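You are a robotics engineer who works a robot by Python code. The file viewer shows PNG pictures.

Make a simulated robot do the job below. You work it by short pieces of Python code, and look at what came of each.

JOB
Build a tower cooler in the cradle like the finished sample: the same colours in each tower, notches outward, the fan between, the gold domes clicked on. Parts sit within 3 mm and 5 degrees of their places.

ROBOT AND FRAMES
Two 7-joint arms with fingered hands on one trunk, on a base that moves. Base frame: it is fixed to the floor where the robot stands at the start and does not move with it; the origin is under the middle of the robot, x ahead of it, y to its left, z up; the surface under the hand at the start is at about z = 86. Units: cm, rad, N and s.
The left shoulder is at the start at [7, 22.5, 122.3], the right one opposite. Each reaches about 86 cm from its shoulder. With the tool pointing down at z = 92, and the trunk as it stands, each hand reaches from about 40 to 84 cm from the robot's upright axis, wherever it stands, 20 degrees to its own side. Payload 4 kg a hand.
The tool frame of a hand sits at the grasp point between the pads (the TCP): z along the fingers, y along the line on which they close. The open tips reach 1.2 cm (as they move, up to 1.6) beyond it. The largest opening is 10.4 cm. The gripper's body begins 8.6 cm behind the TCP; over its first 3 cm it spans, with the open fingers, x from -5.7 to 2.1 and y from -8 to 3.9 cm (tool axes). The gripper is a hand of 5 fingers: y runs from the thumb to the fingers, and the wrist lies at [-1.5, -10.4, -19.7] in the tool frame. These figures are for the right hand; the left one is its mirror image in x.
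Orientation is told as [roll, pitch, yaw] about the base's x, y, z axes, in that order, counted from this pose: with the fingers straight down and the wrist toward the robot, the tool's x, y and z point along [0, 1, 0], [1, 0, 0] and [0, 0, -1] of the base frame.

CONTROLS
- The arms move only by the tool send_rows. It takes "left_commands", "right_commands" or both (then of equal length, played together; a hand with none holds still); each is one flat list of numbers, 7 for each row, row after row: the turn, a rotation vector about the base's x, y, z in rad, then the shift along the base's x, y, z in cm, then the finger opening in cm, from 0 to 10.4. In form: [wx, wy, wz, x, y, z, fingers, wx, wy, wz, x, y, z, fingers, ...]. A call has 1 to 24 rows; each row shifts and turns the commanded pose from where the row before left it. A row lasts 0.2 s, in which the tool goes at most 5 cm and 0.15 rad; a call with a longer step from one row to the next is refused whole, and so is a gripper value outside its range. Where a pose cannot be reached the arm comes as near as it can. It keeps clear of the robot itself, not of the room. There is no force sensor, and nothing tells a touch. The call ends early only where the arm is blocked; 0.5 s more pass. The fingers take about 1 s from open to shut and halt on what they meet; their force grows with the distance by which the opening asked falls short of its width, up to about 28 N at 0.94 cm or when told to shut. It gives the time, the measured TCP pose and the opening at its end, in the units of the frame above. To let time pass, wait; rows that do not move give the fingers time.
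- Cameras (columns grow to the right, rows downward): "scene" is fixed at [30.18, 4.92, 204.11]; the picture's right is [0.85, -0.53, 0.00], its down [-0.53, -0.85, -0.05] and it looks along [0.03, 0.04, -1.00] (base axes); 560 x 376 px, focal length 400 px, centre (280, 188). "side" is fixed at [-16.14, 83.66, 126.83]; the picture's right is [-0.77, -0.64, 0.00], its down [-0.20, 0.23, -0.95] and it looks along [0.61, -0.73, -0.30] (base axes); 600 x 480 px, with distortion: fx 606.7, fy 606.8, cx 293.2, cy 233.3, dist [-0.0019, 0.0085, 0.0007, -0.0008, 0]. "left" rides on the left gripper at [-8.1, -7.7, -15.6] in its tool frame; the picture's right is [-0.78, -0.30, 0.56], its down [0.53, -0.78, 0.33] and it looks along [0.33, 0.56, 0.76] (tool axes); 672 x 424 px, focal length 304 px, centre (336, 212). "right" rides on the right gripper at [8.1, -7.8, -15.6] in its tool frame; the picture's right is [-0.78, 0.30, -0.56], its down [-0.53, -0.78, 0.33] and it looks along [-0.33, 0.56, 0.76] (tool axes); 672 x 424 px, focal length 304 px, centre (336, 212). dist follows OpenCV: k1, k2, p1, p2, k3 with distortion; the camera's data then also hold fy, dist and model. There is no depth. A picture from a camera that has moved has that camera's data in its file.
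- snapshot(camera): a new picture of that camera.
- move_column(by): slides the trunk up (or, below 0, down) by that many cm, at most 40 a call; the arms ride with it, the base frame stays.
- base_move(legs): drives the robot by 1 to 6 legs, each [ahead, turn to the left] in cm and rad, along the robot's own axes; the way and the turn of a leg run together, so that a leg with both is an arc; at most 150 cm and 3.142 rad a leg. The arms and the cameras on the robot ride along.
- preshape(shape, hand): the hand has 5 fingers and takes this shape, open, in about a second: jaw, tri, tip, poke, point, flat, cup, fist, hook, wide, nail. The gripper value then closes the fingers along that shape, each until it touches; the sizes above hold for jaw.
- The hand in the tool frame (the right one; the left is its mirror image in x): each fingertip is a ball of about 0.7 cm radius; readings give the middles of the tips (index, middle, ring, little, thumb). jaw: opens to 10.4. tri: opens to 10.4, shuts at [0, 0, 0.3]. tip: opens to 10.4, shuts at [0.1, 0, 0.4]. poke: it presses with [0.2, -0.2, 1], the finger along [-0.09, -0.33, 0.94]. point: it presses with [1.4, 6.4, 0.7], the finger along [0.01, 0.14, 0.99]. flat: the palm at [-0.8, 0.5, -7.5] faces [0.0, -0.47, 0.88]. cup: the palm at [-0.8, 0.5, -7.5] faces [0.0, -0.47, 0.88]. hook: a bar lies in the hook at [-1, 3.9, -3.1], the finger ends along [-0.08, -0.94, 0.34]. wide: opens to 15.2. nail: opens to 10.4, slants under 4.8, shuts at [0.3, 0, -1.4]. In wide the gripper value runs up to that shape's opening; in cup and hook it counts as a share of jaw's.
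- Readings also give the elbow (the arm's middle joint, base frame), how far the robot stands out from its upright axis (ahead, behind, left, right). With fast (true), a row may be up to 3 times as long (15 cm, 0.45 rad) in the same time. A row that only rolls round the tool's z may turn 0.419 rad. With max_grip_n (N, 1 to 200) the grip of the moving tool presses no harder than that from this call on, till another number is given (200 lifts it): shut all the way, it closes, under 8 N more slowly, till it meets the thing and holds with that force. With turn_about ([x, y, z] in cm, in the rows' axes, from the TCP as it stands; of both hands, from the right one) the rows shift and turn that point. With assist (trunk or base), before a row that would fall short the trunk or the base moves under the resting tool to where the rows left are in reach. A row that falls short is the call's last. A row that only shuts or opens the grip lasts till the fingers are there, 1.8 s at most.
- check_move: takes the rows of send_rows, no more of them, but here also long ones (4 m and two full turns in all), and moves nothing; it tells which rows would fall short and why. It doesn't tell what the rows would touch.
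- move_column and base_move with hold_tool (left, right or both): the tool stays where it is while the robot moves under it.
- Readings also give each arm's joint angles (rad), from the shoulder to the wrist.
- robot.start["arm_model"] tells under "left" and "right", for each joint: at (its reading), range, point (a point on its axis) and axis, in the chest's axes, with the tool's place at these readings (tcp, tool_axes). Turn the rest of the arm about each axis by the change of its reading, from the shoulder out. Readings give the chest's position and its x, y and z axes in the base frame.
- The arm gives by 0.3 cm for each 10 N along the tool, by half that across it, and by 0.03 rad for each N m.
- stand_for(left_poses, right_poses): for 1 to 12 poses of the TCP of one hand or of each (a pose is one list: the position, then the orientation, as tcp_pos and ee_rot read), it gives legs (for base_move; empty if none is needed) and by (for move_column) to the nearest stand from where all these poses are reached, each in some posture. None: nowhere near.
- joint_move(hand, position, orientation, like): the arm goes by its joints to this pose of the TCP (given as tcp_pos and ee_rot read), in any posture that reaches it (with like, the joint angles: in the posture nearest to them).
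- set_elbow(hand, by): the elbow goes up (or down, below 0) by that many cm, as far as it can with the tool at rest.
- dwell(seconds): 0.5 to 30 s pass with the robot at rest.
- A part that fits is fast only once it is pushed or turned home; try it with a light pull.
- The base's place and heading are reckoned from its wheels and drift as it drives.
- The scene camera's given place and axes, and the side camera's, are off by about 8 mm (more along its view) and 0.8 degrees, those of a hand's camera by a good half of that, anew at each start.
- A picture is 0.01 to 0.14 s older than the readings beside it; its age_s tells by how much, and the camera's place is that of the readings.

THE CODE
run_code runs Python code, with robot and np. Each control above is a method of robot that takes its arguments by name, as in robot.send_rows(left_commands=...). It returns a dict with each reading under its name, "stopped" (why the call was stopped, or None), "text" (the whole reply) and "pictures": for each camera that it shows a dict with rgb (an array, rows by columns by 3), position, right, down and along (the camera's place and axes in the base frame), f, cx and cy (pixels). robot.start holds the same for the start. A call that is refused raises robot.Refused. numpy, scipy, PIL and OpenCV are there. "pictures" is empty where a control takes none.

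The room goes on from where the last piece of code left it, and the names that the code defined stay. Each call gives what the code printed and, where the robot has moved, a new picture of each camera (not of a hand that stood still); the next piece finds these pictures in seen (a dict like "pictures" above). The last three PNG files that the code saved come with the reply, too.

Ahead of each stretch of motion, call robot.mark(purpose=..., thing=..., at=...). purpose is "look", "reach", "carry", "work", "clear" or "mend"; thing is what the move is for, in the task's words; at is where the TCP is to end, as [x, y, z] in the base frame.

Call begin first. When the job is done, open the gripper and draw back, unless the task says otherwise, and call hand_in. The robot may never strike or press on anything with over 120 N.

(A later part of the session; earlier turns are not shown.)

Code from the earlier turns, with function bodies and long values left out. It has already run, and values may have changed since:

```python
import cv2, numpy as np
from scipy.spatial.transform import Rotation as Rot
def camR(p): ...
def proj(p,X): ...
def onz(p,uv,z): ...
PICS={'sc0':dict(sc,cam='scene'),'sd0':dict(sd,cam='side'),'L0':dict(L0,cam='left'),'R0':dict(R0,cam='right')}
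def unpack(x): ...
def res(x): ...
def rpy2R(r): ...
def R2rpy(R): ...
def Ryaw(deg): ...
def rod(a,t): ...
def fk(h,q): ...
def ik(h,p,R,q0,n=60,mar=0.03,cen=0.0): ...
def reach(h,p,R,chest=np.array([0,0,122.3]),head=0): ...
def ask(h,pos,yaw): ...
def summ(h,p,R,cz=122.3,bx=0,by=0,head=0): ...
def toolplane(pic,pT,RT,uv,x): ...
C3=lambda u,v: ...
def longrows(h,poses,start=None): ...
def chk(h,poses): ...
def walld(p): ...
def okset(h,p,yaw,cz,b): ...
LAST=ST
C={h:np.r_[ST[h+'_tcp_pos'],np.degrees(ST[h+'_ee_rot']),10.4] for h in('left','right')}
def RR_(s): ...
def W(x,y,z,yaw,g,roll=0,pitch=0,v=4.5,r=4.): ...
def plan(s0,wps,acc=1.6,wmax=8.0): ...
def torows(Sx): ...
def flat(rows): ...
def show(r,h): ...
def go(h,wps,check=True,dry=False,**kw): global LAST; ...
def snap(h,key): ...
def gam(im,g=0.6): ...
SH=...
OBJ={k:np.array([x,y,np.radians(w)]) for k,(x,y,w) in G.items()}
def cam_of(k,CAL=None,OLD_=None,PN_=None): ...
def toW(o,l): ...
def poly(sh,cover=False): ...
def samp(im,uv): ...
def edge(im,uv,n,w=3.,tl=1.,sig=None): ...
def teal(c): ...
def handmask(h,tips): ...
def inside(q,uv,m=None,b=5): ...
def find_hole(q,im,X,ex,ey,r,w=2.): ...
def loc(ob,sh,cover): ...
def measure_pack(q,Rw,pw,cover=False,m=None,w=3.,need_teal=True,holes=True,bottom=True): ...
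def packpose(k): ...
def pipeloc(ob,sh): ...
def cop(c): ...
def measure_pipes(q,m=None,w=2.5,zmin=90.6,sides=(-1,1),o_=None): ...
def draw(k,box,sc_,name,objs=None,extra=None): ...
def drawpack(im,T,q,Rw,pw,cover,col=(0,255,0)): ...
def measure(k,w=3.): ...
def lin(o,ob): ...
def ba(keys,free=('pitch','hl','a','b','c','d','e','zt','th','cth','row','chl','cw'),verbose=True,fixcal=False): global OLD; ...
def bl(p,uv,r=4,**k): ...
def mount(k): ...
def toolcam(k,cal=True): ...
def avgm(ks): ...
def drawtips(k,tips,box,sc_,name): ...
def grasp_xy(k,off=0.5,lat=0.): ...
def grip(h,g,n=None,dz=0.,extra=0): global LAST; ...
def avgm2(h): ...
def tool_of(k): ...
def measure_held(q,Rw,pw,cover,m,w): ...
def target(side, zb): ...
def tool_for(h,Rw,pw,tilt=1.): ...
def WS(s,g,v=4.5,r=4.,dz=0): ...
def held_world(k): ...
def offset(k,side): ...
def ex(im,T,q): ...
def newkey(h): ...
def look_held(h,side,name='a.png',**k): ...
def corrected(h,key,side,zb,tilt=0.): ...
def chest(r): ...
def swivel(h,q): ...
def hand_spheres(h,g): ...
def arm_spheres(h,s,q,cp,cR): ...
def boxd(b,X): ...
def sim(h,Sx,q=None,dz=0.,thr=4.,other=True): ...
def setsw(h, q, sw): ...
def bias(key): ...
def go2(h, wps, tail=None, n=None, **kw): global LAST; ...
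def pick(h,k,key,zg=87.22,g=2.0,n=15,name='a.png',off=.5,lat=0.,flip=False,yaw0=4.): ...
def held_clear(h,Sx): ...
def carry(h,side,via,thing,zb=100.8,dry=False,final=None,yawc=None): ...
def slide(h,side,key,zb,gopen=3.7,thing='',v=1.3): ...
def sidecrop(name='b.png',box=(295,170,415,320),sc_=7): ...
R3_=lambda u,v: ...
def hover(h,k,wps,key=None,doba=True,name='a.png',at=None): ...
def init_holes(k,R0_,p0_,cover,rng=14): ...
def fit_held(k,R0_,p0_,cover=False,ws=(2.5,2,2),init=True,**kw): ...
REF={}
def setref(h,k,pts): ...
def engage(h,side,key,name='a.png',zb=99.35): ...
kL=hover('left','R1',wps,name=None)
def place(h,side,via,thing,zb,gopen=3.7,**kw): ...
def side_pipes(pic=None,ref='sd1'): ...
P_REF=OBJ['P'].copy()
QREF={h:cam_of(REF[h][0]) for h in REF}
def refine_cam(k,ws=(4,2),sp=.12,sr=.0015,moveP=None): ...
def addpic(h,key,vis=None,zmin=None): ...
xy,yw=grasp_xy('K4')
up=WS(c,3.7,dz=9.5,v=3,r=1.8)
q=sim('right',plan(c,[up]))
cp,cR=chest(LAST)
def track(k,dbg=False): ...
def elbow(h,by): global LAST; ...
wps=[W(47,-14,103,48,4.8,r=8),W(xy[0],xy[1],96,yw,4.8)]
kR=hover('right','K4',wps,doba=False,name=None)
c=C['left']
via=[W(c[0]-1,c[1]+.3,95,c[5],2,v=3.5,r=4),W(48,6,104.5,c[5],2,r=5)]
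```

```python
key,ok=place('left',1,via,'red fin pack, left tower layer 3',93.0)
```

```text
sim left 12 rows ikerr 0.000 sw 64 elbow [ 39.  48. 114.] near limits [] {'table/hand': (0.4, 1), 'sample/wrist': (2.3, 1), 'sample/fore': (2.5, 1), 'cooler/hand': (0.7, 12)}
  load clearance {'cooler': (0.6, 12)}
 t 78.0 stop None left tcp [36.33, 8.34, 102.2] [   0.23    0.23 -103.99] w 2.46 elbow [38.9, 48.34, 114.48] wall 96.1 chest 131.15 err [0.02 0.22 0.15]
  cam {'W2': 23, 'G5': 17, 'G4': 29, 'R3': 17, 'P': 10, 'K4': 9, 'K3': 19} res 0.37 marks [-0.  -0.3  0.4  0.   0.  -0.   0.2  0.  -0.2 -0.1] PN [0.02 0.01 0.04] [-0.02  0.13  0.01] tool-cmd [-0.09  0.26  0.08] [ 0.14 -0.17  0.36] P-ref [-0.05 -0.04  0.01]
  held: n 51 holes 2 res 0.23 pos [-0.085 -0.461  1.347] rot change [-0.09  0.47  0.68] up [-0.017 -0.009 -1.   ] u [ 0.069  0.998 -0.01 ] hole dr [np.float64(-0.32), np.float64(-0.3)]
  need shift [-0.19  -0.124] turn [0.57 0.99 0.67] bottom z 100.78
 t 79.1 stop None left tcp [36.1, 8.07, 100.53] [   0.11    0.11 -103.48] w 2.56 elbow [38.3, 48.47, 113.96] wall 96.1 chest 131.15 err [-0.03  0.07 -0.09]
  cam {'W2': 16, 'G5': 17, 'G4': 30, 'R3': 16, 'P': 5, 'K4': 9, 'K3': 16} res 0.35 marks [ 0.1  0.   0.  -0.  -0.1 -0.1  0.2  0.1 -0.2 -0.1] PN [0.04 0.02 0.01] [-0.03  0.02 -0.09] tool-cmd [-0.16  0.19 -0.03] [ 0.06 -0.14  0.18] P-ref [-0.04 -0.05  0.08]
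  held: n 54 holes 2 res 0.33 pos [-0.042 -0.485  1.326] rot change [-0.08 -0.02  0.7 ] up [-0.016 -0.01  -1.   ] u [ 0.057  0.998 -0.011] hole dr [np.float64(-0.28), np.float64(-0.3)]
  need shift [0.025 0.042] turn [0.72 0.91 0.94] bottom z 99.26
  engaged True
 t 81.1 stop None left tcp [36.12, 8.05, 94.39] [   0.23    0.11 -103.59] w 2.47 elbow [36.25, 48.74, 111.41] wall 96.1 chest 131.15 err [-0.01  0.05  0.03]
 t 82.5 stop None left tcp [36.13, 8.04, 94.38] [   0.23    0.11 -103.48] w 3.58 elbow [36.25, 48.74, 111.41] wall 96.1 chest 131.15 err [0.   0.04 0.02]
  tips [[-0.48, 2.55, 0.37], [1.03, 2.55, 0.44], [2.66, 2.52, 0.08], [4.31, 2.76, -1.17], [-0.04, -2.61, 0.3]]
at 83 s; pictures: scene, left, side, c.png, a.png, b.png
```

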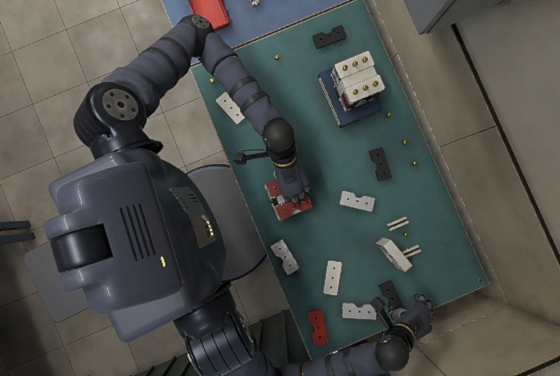

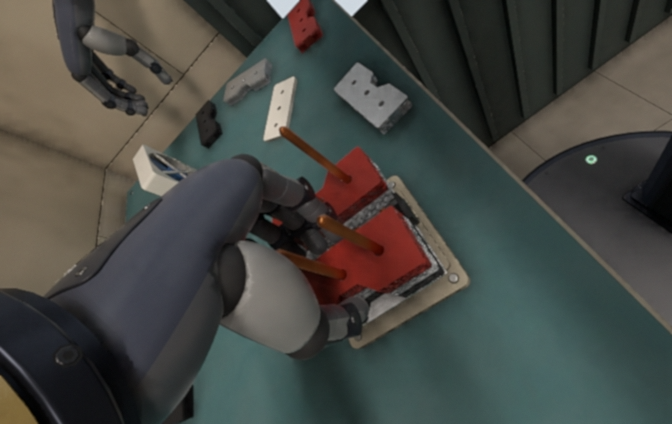

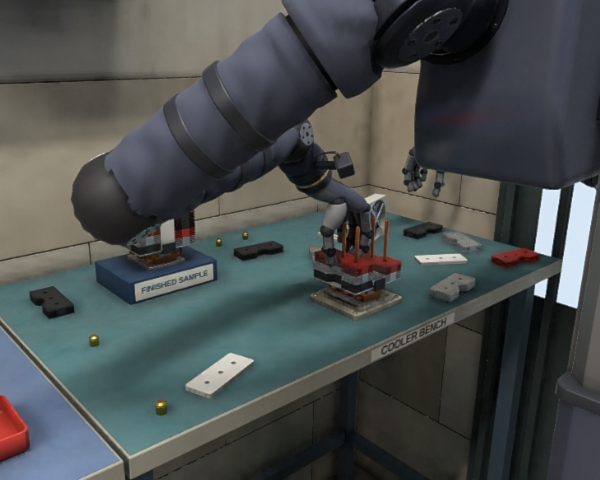

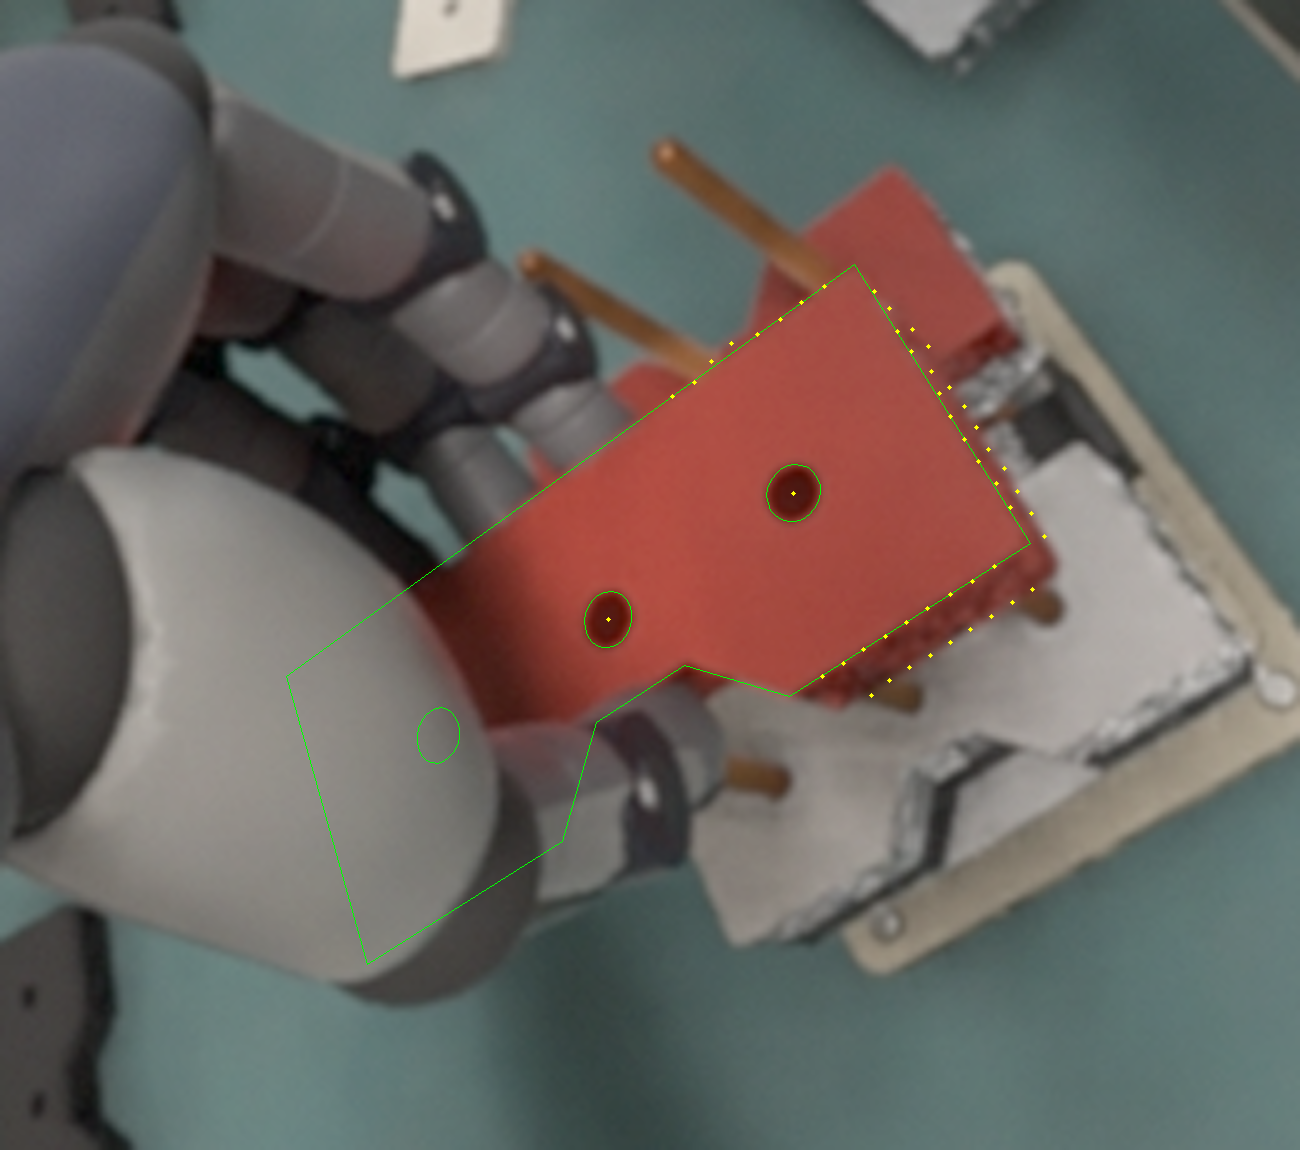

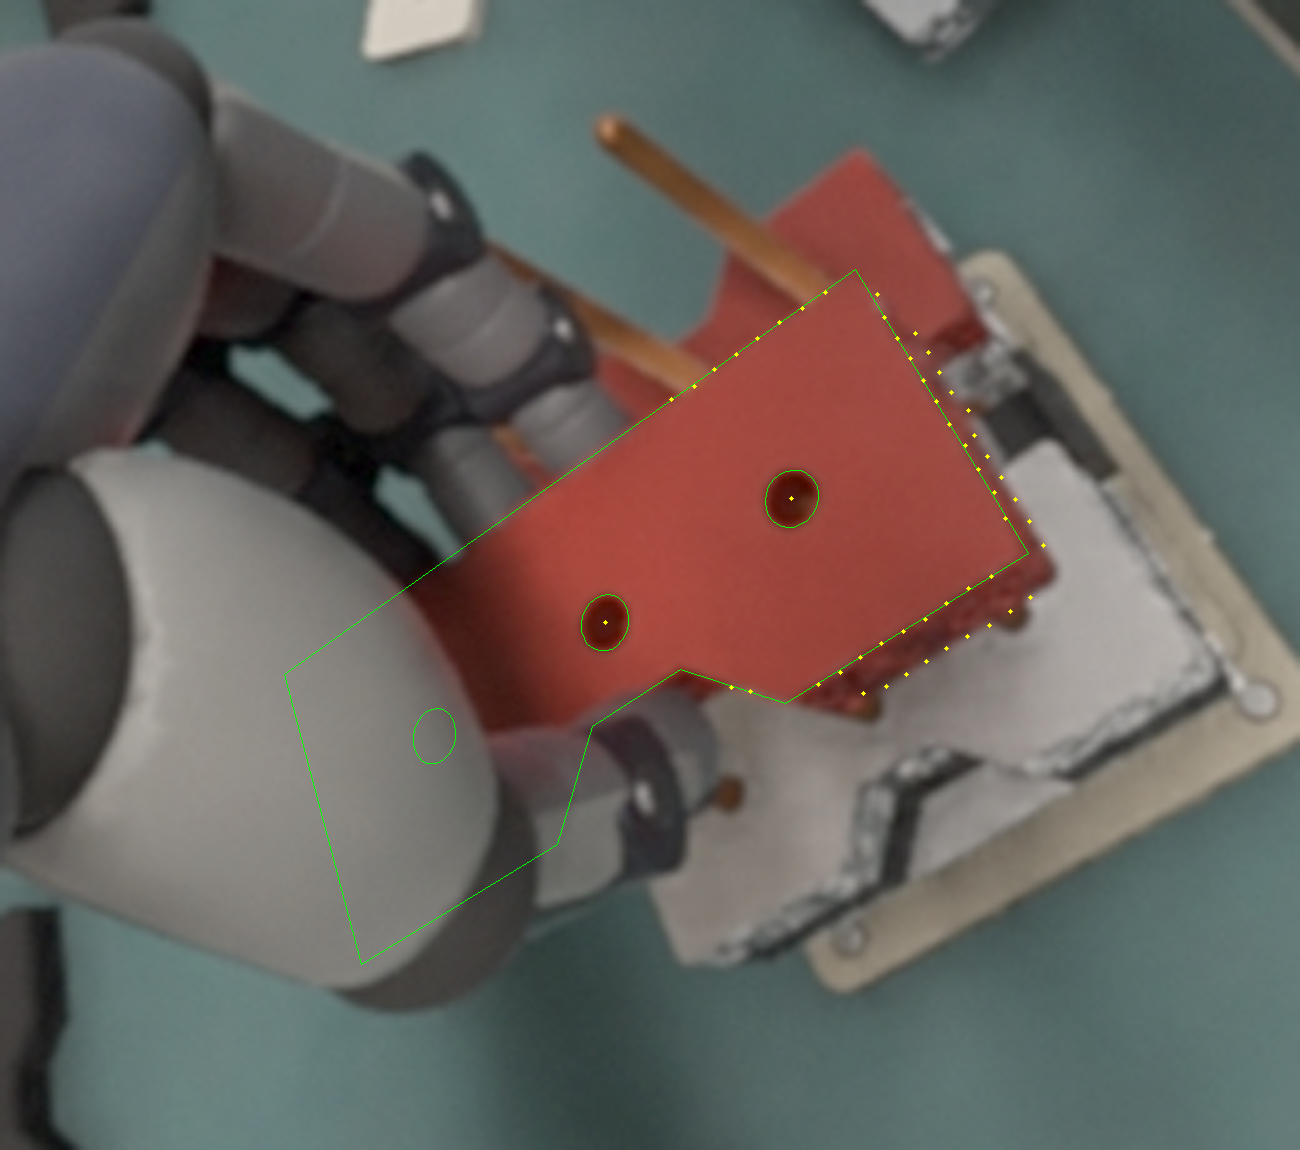

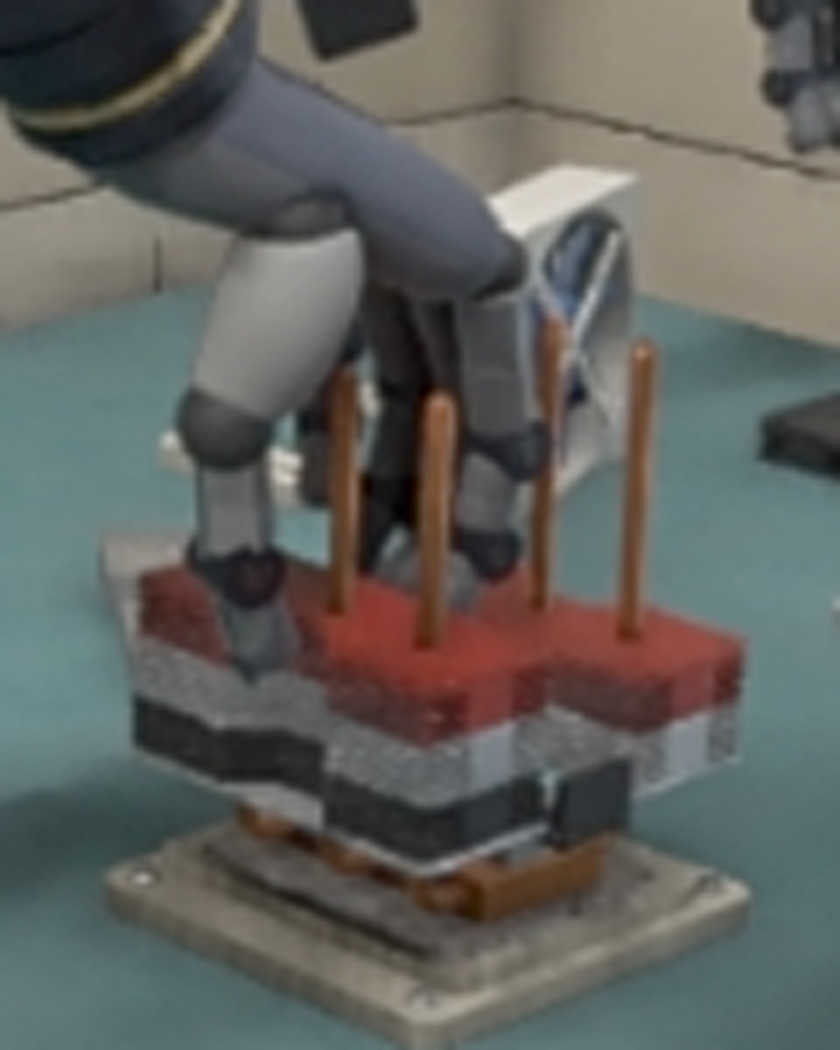

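```python
def stack_z(side,z0,pic=None):
    # height of a tower's top face from the side camera: search the far top edge and ends
    PICS['tmp']=dict(pic or robot.snapshot(camera='side')['pictures']['side'],cam='side');q=cam_of('tmp');im=q['rgb'].astype(float);Rt,pt=target(side,0);out=[]
    for u,v in[(-2,-3.5),(-2,3.5),(0,4.8*side*-1)]:
        pass
    return q
c=C['left'].copy();xy,yw=grasp_xy('G3')
wps=[WS(c,3.7,dz=8.8,v=3,r=1.8),W(46,0,102.5,-122,4.8,r=5),W(xy[0],xy[1],95,yw,4.8)]
q=sim('left',plan(c,wps));sim('left',plan(wps[-1][0],[W(*xy,87.2,yw,4.8)]),q=q);ZM=94.3
kL=hover('left','G3',wps,doba=False,name=None)
key=pick('right','K4',kR,name='a.png')
c=C['right']
via=[W(c[0]-1,c[1]+1,94,c[5],2,v=3.5,r=4),W(38,-17,103.5,45,2,r=8)]
carry('right',-1,via,'',dry=True)
def exs(im,T,q):
    for s_,n in((1,3),(-1,2)):
        Rt,pt=target(s_,90.0+1.36*n-SH['th']);drawpack(im,T,q,Rt,pt,False)
snap('side','tmp');draw('tmp',(300,205,410,300),11,'b.png',objs=['P'],extra=exs)
```

```text
sim left 11 rows ikerr 0.001 sw 61 elbow [ 42.  25. 117.] near limits [] {'cooler/hand': (-3.3, 1), 'cooler/palm': (0.6, 1), 'plates/hand': (3.6, 1)}
  sim left 5 rows ikerr 0.001 sw 59 elbow [ 40.  21. 116.] near limits [] {'table/hand': (0.1, 5)}
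 t 85.2 stop None left tcp [51.57, -7.07, 95.11] [   0.29   -0.17 -135.68] w 4.72 elbow [42.92, 24.91, 119.39] wall 73.5 chest 131.23 err [ 0.13 -0.03  0.11]
  cam {'G3': 31, 'W2': 30, 'G5': 22, 'G4': 31, 'R3': 18} res 0.43 marks None PN [0.17 0.02 0.1 ] [-0.07  0.04 -0.11] tool-cmd [0.01 0.02 0.15] [-0.17  0.08 -0.07] P-ref [-0.03 -0.04  0.11]
 t 87.9 stop None right tcp [45.46, -35.92, 87.16] [ 0.29  0.11 -8.71] w 2.7 elbow [4.71, -28.8, 103.93] wall 14.6 chest 131.23 err [ 0.15  0.06 -0.01]
  tips [[0.63, 2.07, 0.39], [-1.13, 1.99, 0.39], [-2.7, 1.84, 0.04], [-4.3, 1.76, -1.21], [0.06, -1.99, 0.2]]
  cam {'G5': 17} res 0.16 marks None PN [ 0.   -0.    0.01] [ 0.01  0.01 -0.01] tool-cmd [ 0.16 -0.05 -0.03] [ 0.22 -0.07 -0.02] P-ref [-0.03 -0.04  0.15]
  held: n 51 holes 2 res 0.21 pos [ 0.209 -0.408  1.241] rot change [ 0.92 -0.24  0.14] up [ 0.008  0.017 -1.   ] u [-0.09   0.996  0.016] hole dr [np.float64(0.03), np.float64(0.06)]
  sim right 19 rows ikerr 0.000 sw 40 elbow [ 19. -28. 105.] near limits [] {'table/hand': (0.5, 1), 'rwall/elbow': (2.4, 11), 'cooler/hand': (0.8, 19)}
  load clearance {'cooler': (0.5, 19)}
at 88 s; pictures: scene, right, left, side, a.png, b.png
```

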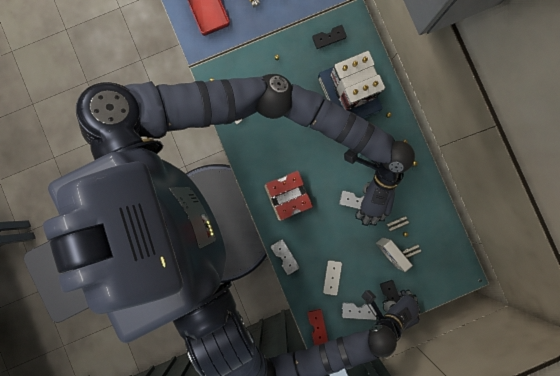

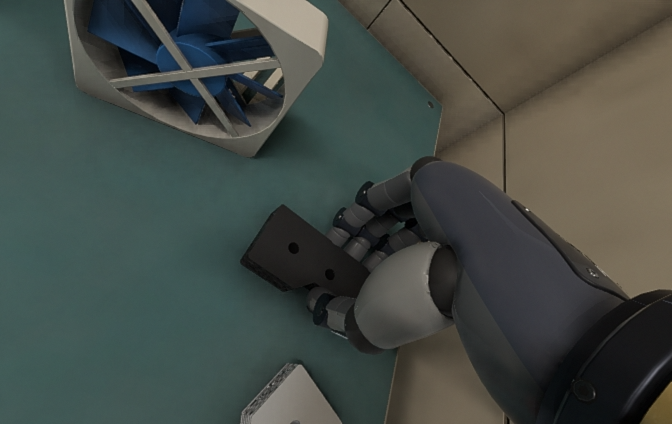

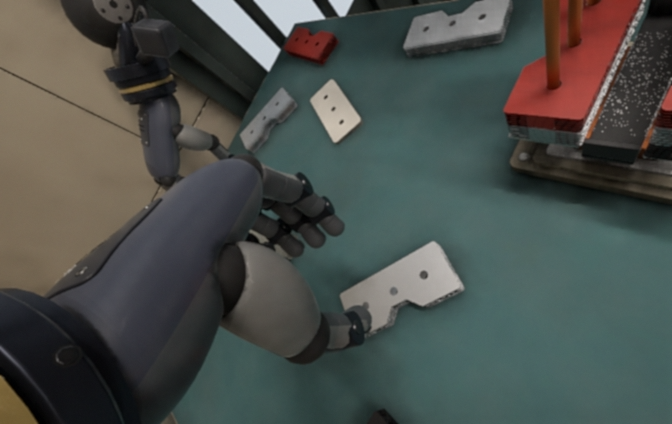

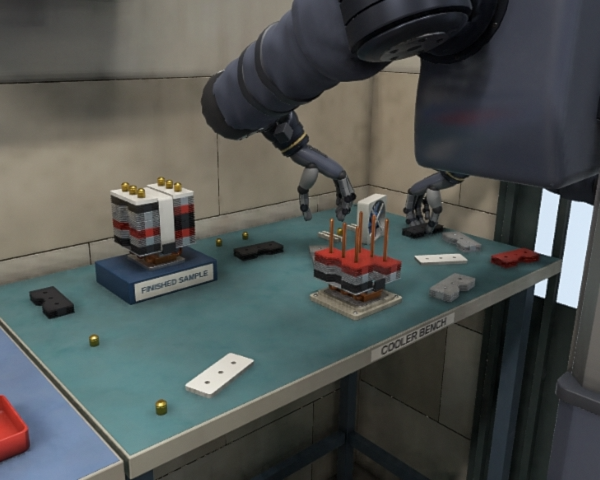

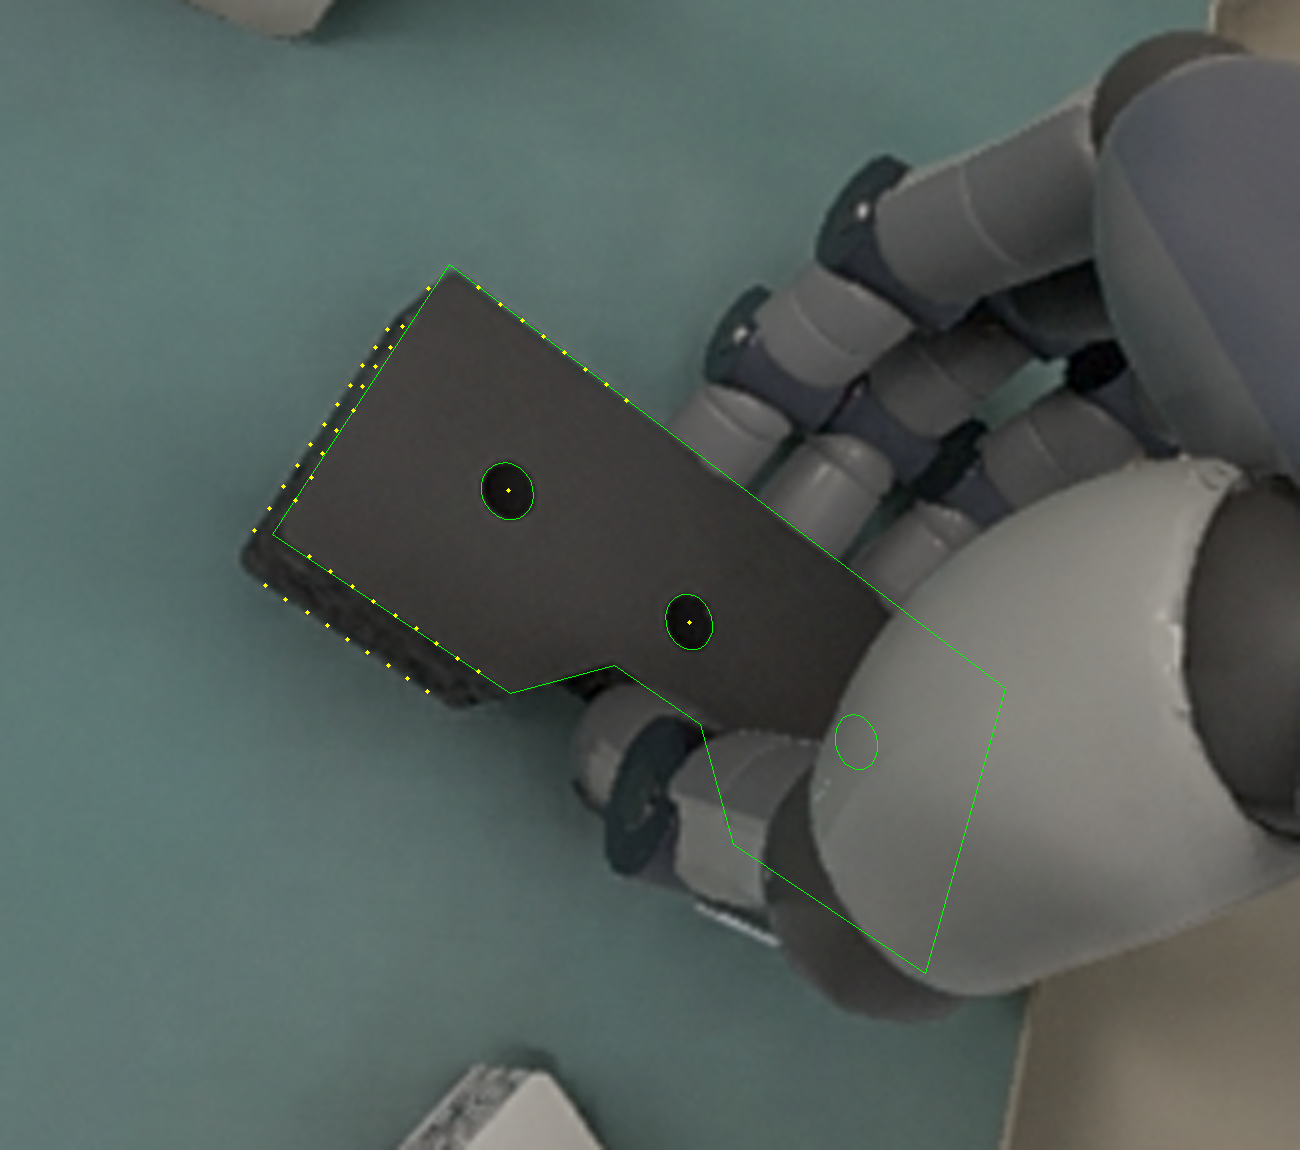

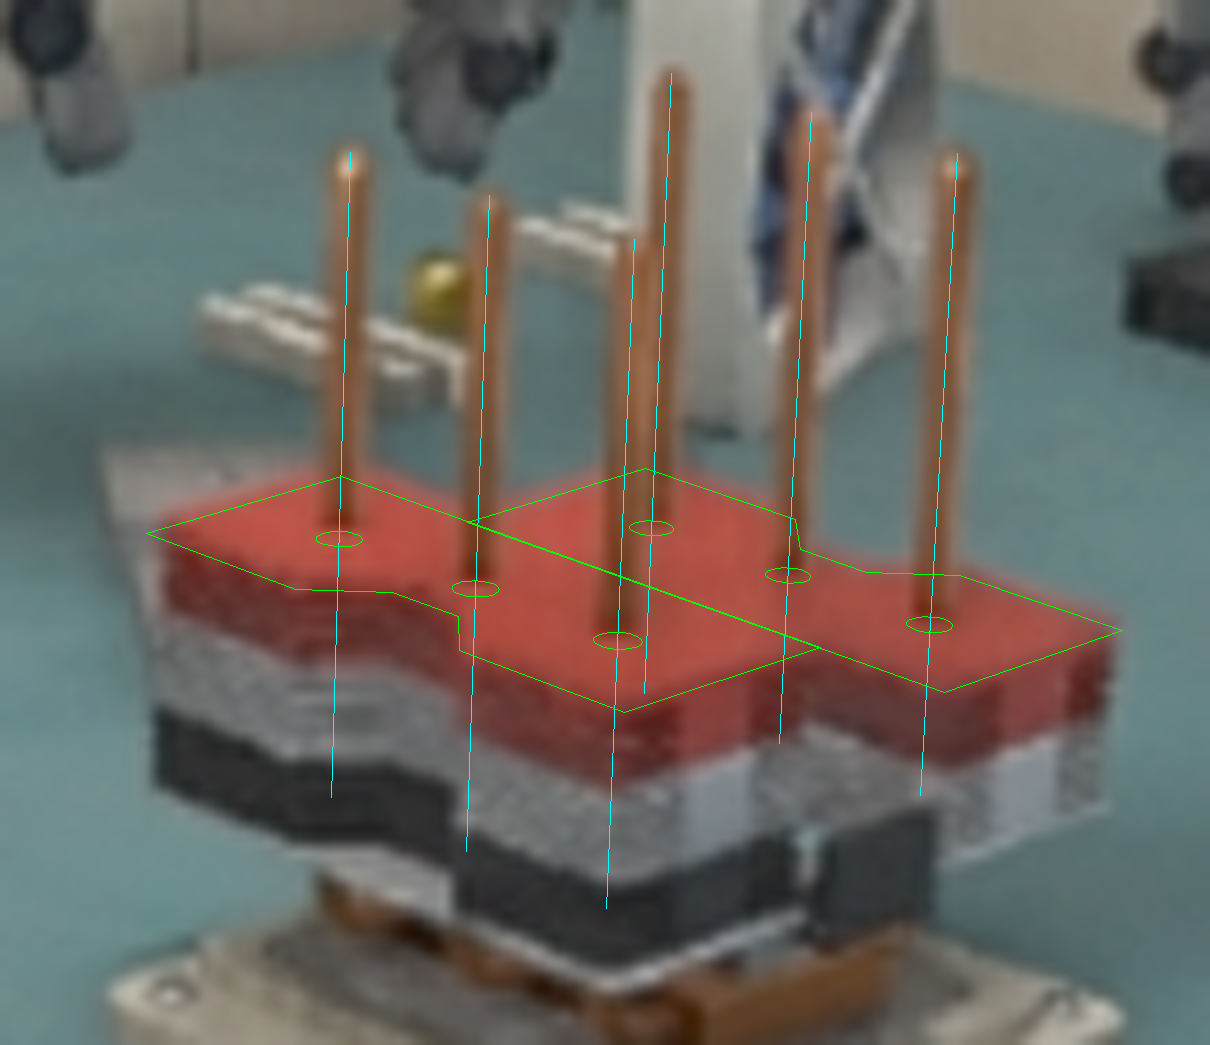

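```python
for v2 in [W(39,-15,103.5,28,2,r=8),W(40,-18,103,20,2,r=8),W(38,-12,103.5,35,2,r=7)]:
    via=[W(c[0]-1,c[1]+1.5,94,c[5],2,v=3.5,r=4),v2]
    carry('right',-1,via,'',dry=True)
```

```text
sim right 19 rows ikerr 0.001 sw 38 elbow [ 19. -28. 105.] near limits [] {'table/hand': (0.5, 1), 'cooler/hand': (0.8, 19)}
  load clearance {'cooler': (0.5, 19)}
  sim right 20 rows ikerr 0.001 sw 38 elbow [ 19. -28. 105.] near limits [] {'table/hand': (0.5, 1), 'cooler/hand': (0.8, 20)}
  load clearance {'cooler': (0.5, 20)}
  sim right 19 rows ikerr 0.001 sw 38 elbow [ 19. -28. 105.] near limits [4] {'table/hand': (0.5, 1), 'cooler/hand': (0.8, 19)}
  load clearance {'cooler': (0.5, 19)}
at 88 s; pictures: none, as the robot has not moved
```

```python
ZB=lambda n:90.1+1.4*(n-1)+.12
via=[W(c[0]-1,c[1]+1.5,94,c[5],2,v=3.5,r=4),W(40,-16,103.5,27,2,r=8)]
key,ok=place('right',-1,via,'black fin pack, right tower layer 3',ZB(3))
```

```text
sim right 19 rows ikerr 0.001 sw 38 elbow [ 19. -28. 105.] near limits [] {'table/hand': (0.5, 1), 'cooler/hand': (0.8, 19)}
  load clearance {'cooler': (0.5, 19)}
 t 92.0 stop None right tcp [35.21, 2.25, 102.14] [ 0.17  0.11 86.  ] w 2.58 elbow [19.16, -27.76, 104.67] wall 17.9 chest 131.21 err [ 0.04 -0.04  0.02]
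  cam {'G3': 10, 'W1': 23, 'G4': 21, 'P': 3, 'K3': 11} res 0.38 marks [ 0.  -0.1  0.2  0.1  0.1  0.1 -0.1 -0.3 -0.  -0.2 -0.1 -0.2 -0.   0.1] PN [-0.02  0.    0.1 ] [ 0.05  0.04 -0.09] tool-cmd [-0.01  0.03 -0.02] [-0.08  0.16  0.2 ] P-ref [-0.03 -0.06  0.24]
  held: n 51 holes 2 res 0.38 pos [ 0.111 -0.481  1.265] rot change [-0.09 -1.21 -0.91] up [ 0.03   0.015 -0.999] u [-0.046  0.999  0.013] hole dr [np.float64(-0.0), np.float64(0.01)]
  need shift [-0.033  0.127] turn [ 1.07  1.48 -2.65] bottom z 100.84
 t 93.6 stop None right tcp [35.23, 2.12, 100.82] [ 0.34  0.06 83.08] w 2.59 elbow [17.61, -27.9, 104.24] wall 17.5 chest 131.21 err [ 0.07 -0.29  0.18]
  cam {'G3': 12, 'W1': 22, 'G4': 17, 'P': 3, 'K3': 14} res 0.39 marks [ 0.1  0.   0.1  0.3 -0.1 -0.1 -0.  -0.1 -0.1 -0.4 -0.1  0.2] PN [-0.05 -0.02  0.03] [ 0.03 -0.01 -0.06] tool-cmd [ 0.02 -0.06  0.03] [-0.05  0.18 -0.06] P-ref [-0.02 -0.05  0.27]
  held: n 52 holes 2 res 0.31 pos [ 0.122 -0.453  1.266] rot change [ 0.12  0.58 -0.01] up [ 0.02   0.017 -1.   ] u [-0.045  0.999  0.016] hole dr [np.float64(-0.05), np.float64(0.03)]
  need shift [-0.     0.071] turn [1.12 0.84 0.28] bottom z 99.40
  engaged True
 t 95.4 stop None right tcp [35.35, 2.34, 94.42] [ 0.23  0.06 83.08] w 2.61 elbow [14.29, -27.9, 103.42] wall 17.0 chest 131.18 err [ 0.19 -0.07  0.16]
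 t 96.7 stop None right tcp [35.33, 2.35, 94.44] [ 0.23 -0.06 83.08] w 3.6 elbow [13.92, -27.55, 103.36] wall 17.3 chest 131.18 err [ 0.17 -0.06  0.18]
  tips [[0.73, 2.5, 0.38], [-1.12, 2.37, 0.32], [-2.81, 2.68, 0.14], [-4.34, 2.8, -1.19], [-0.02, -2.63, 0.29]]
at 97 s; pictures: scene, right, side, c.png, a.png, b.png
```

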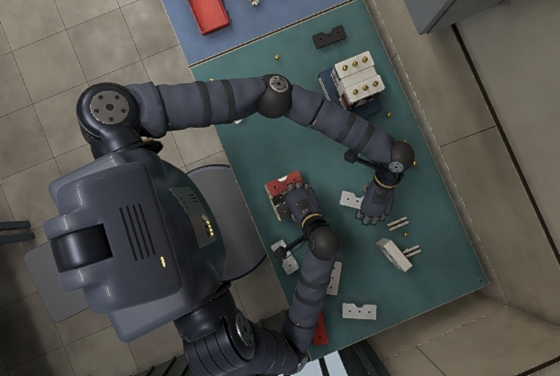

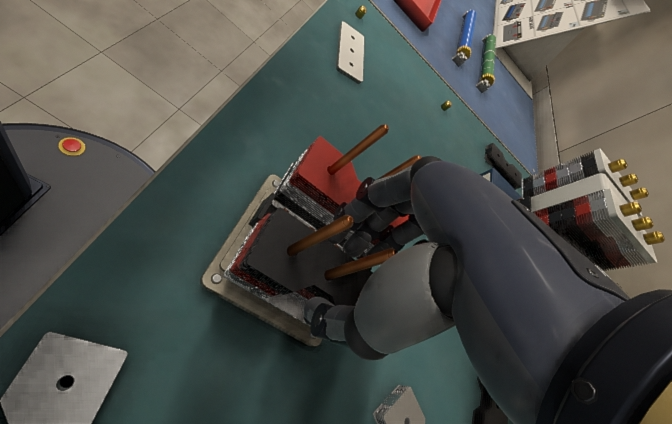

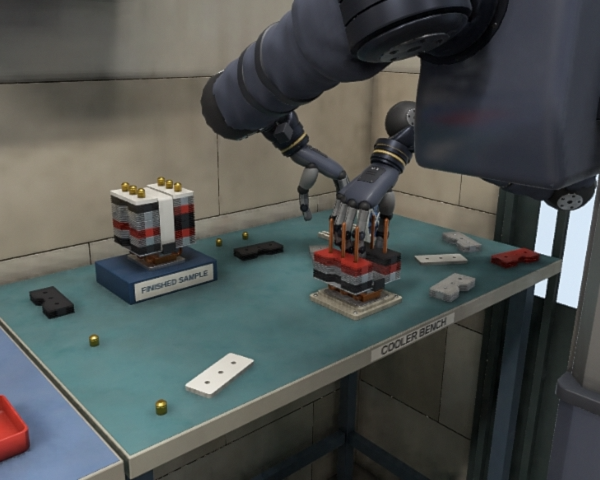

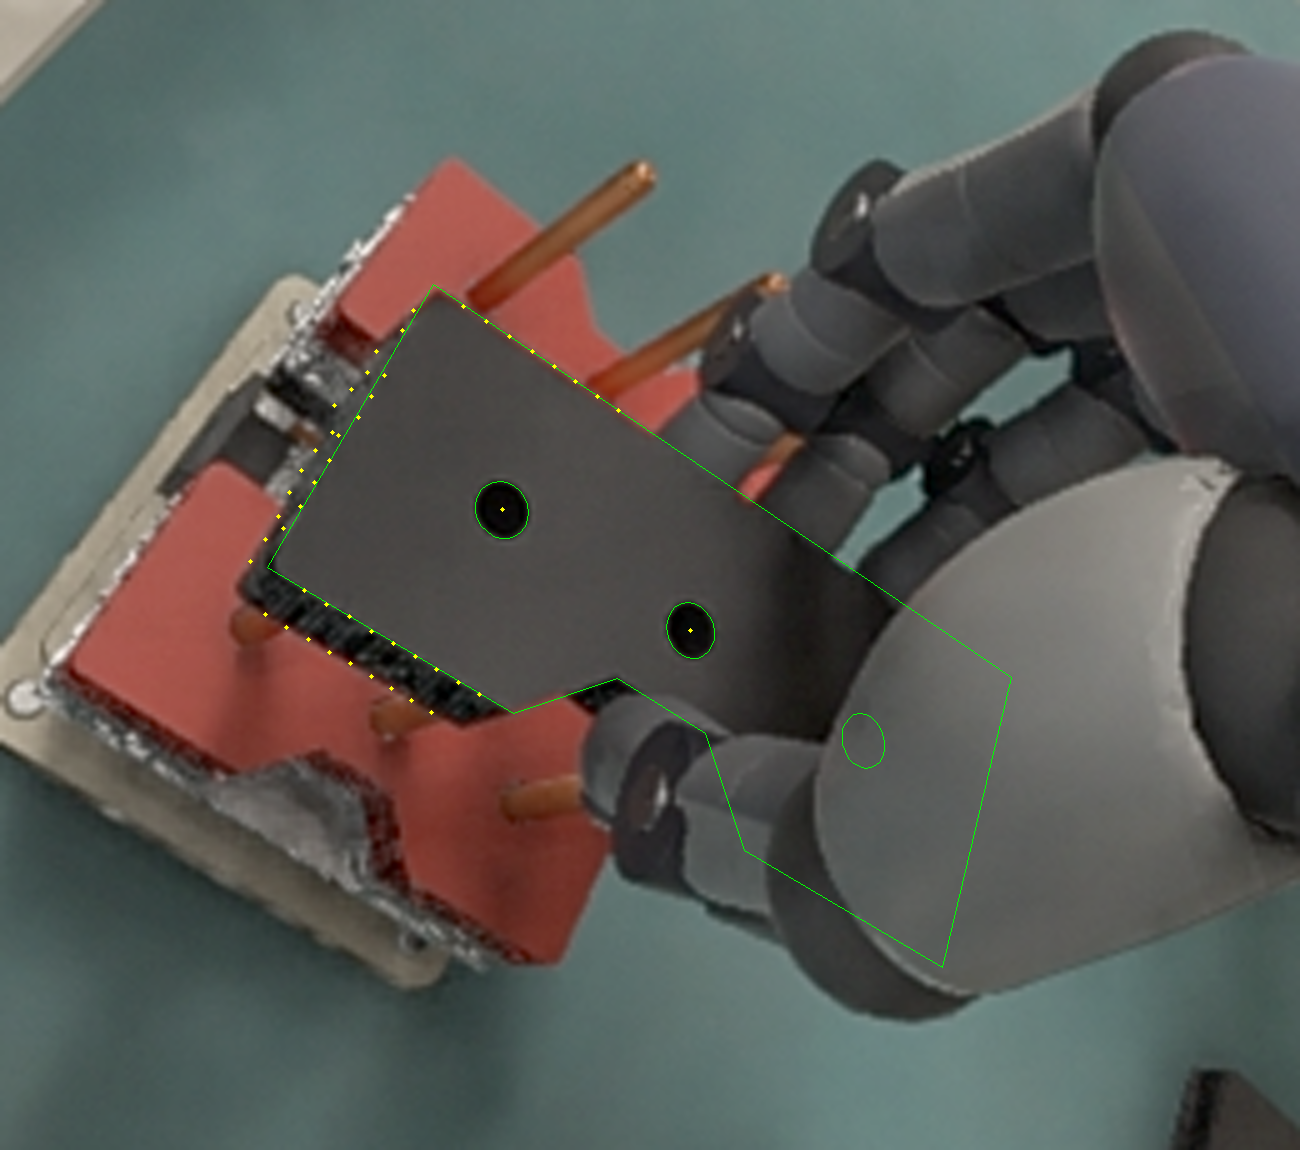

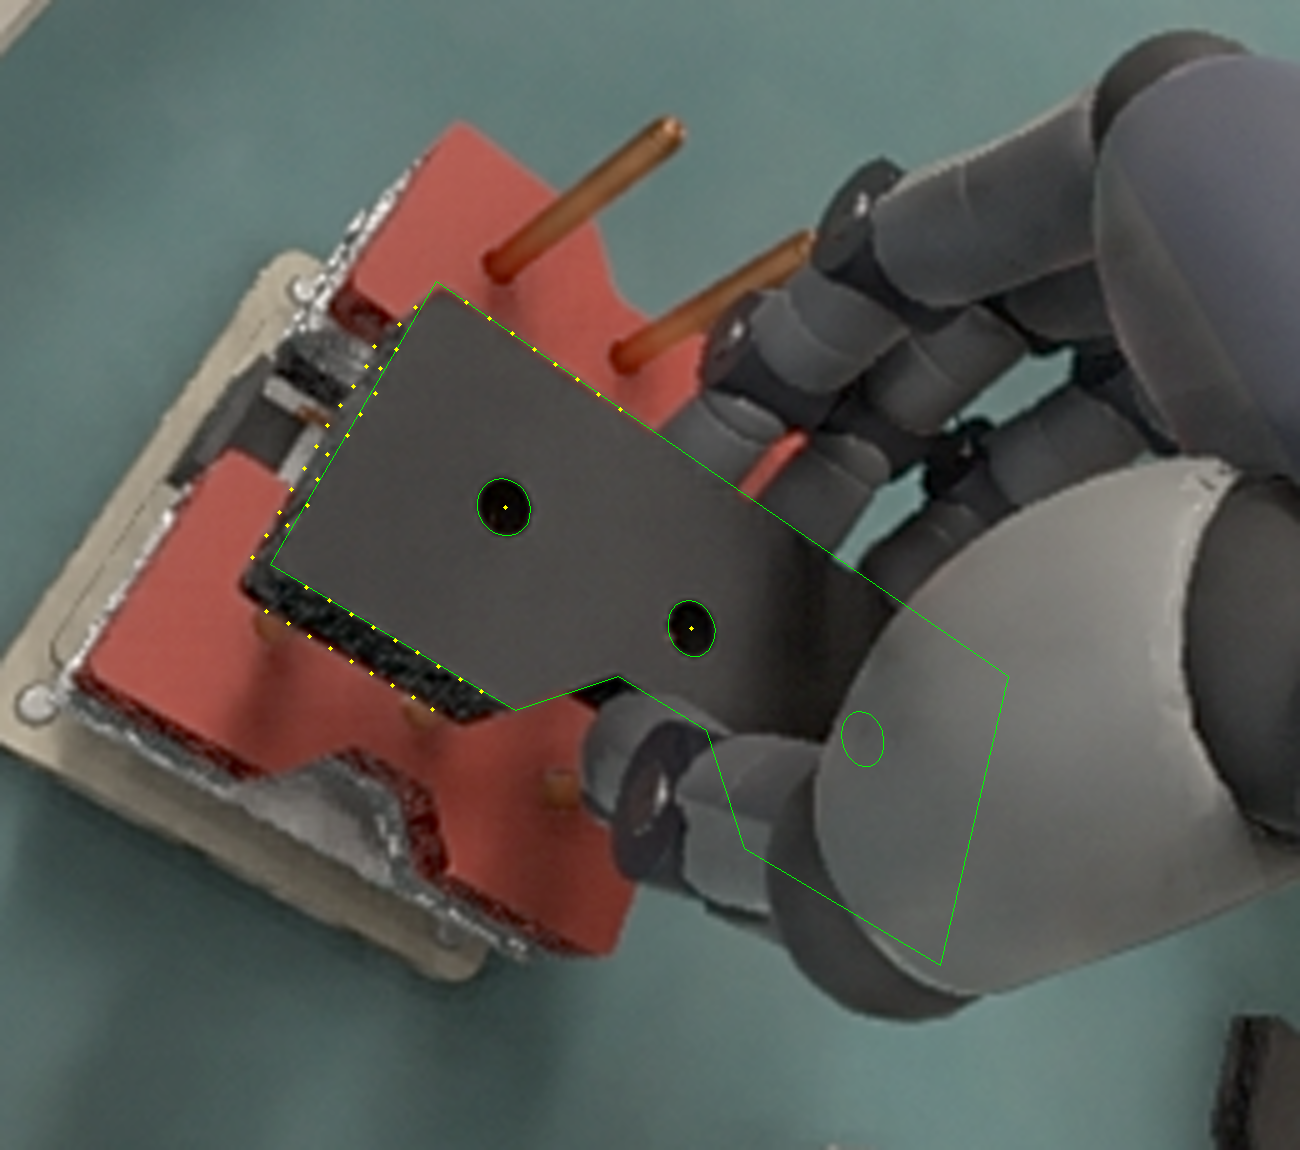

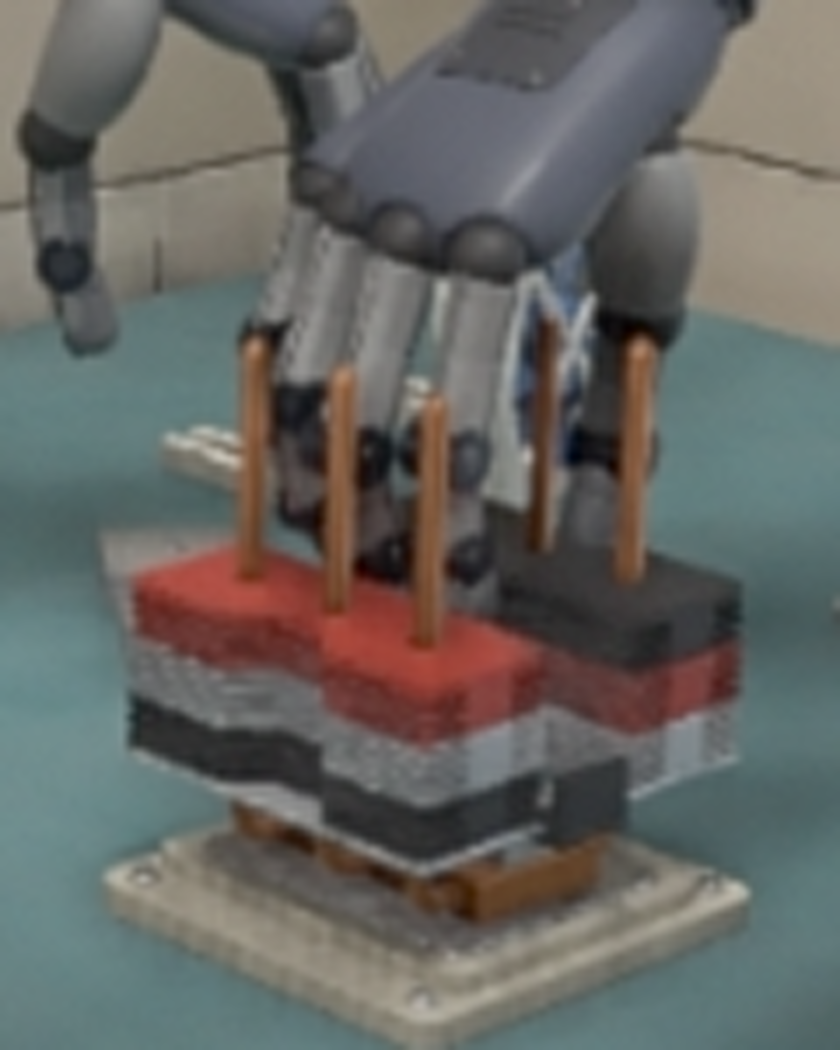

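```python
c=C['right'].copy()
wps=[WS(c,3.7,dz=8.5,v=3,r=1.8),W(38.5,-15,103.5,40,4.8)]
sim('right',plan(c,wps),thr=6)
go('right',wps)
key=pick('left','G3',kL,name='a.png')
c=C['left']
via=[W(c[0]-.5,c[1]+.8,95,c[5],2,v=3.5,r=4),W(47,2,104.5,-122,2,r=5)]
carry('left',1,via,'',dry=True)
```

```text
sim right 11 rows ikerr 0.001 sw 50 elbow [  7. -34. 108.] near limits [] {'cooler/hand': (-3.4, 1), 'cooler/palm': (0.5, 1), 'plates/hand': (3.5, 1), 'other/hand': (4.5, 8), 'rwall/elbow': (3.3, 11), 'rwall/fore': (5.5, 11)}
 t 99.0 stop stopped in row 10 (right hand): the arm was blocked; the commanded pose is now the measured one right tcp [37.8, -9.31, 103.4] [ 0.4  -0.57 53.92] w 4.68 elbow [10.22, -33.72, 107.51] wall 10.6 chest 131.29 err [-0.7   5.69 -0.1 ]
time: 99.0
left_tcp_pos: [51.5, -6.92, 95.14]
left_ee_rot: [0.007, -0.003, -2.367]
left_gripper_width: 4.72
left_shape: jaw
left_fingertips: [[-0.57, 3.1, 0.4], [1.05, 3.18, 0.47], [2.69, 3.11, 0.02], [4.14, 3.39, -1.23], [-0.06, -3.08, 0.23]]
left_joint angles: [1.168, -0.138, -1.386, 0.824, 1.763, -1.337, -1.435]
left_elbow: [43.18, 25.05, 119.12]
right_tcp_pos: [37.8, -9.31, 103.4]
right_ee_rot: [0.007, -0.01, 0.941]
right_gripper_width: 4.68
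right_shape: jaw
right_fingertips: [[0.62, 3.06, 0.47], [-1.13, 3.06, 0.42], [-2.79, 3.05, -0.02], [-4.39, 3.32, -1.2], [0.03, -3.05, 0.27]]
right_joint angles: [0.044, 0.771, -0.087, 2.428, 1.155, -1.499, -0.253]
right_elbow: [10.22, -33.72, 107.51]
right joints allow a turn about the tool's z of: [0.175, -3.665]
trunk travel left (down, up): [-80.7, 13.3]
robot x, y, heading: [4.87, 12.69, -0.103]
stands out: [62.7, 27.0, 30.8, 53.2]
chest position: [4.74, 12.85, 131.29]
chest axes: [[0.9953, -0.0969, -0.0004], [0.0969, 0.9953, -0.0007], [0.0005, 0.0006, 1.0]]
stopped in row 10 (right hand): the arm was blocked; the commanded pose is now the measured one
Traceback (most recent call last):
  File "code52", line 5, in <module>
    go('right',wps)
    ~~^^^^^^^^^^^^^
  File "code14", line 48, in go
    if r['stopped']: print(r['text']); raise RuntimeError('stopped')
                                       ^^^^^^^^^^^^^^^^^^^^^^^^^^^^^
RuntimeError: stopped
at 99 s; pictures: scene, right, side
```

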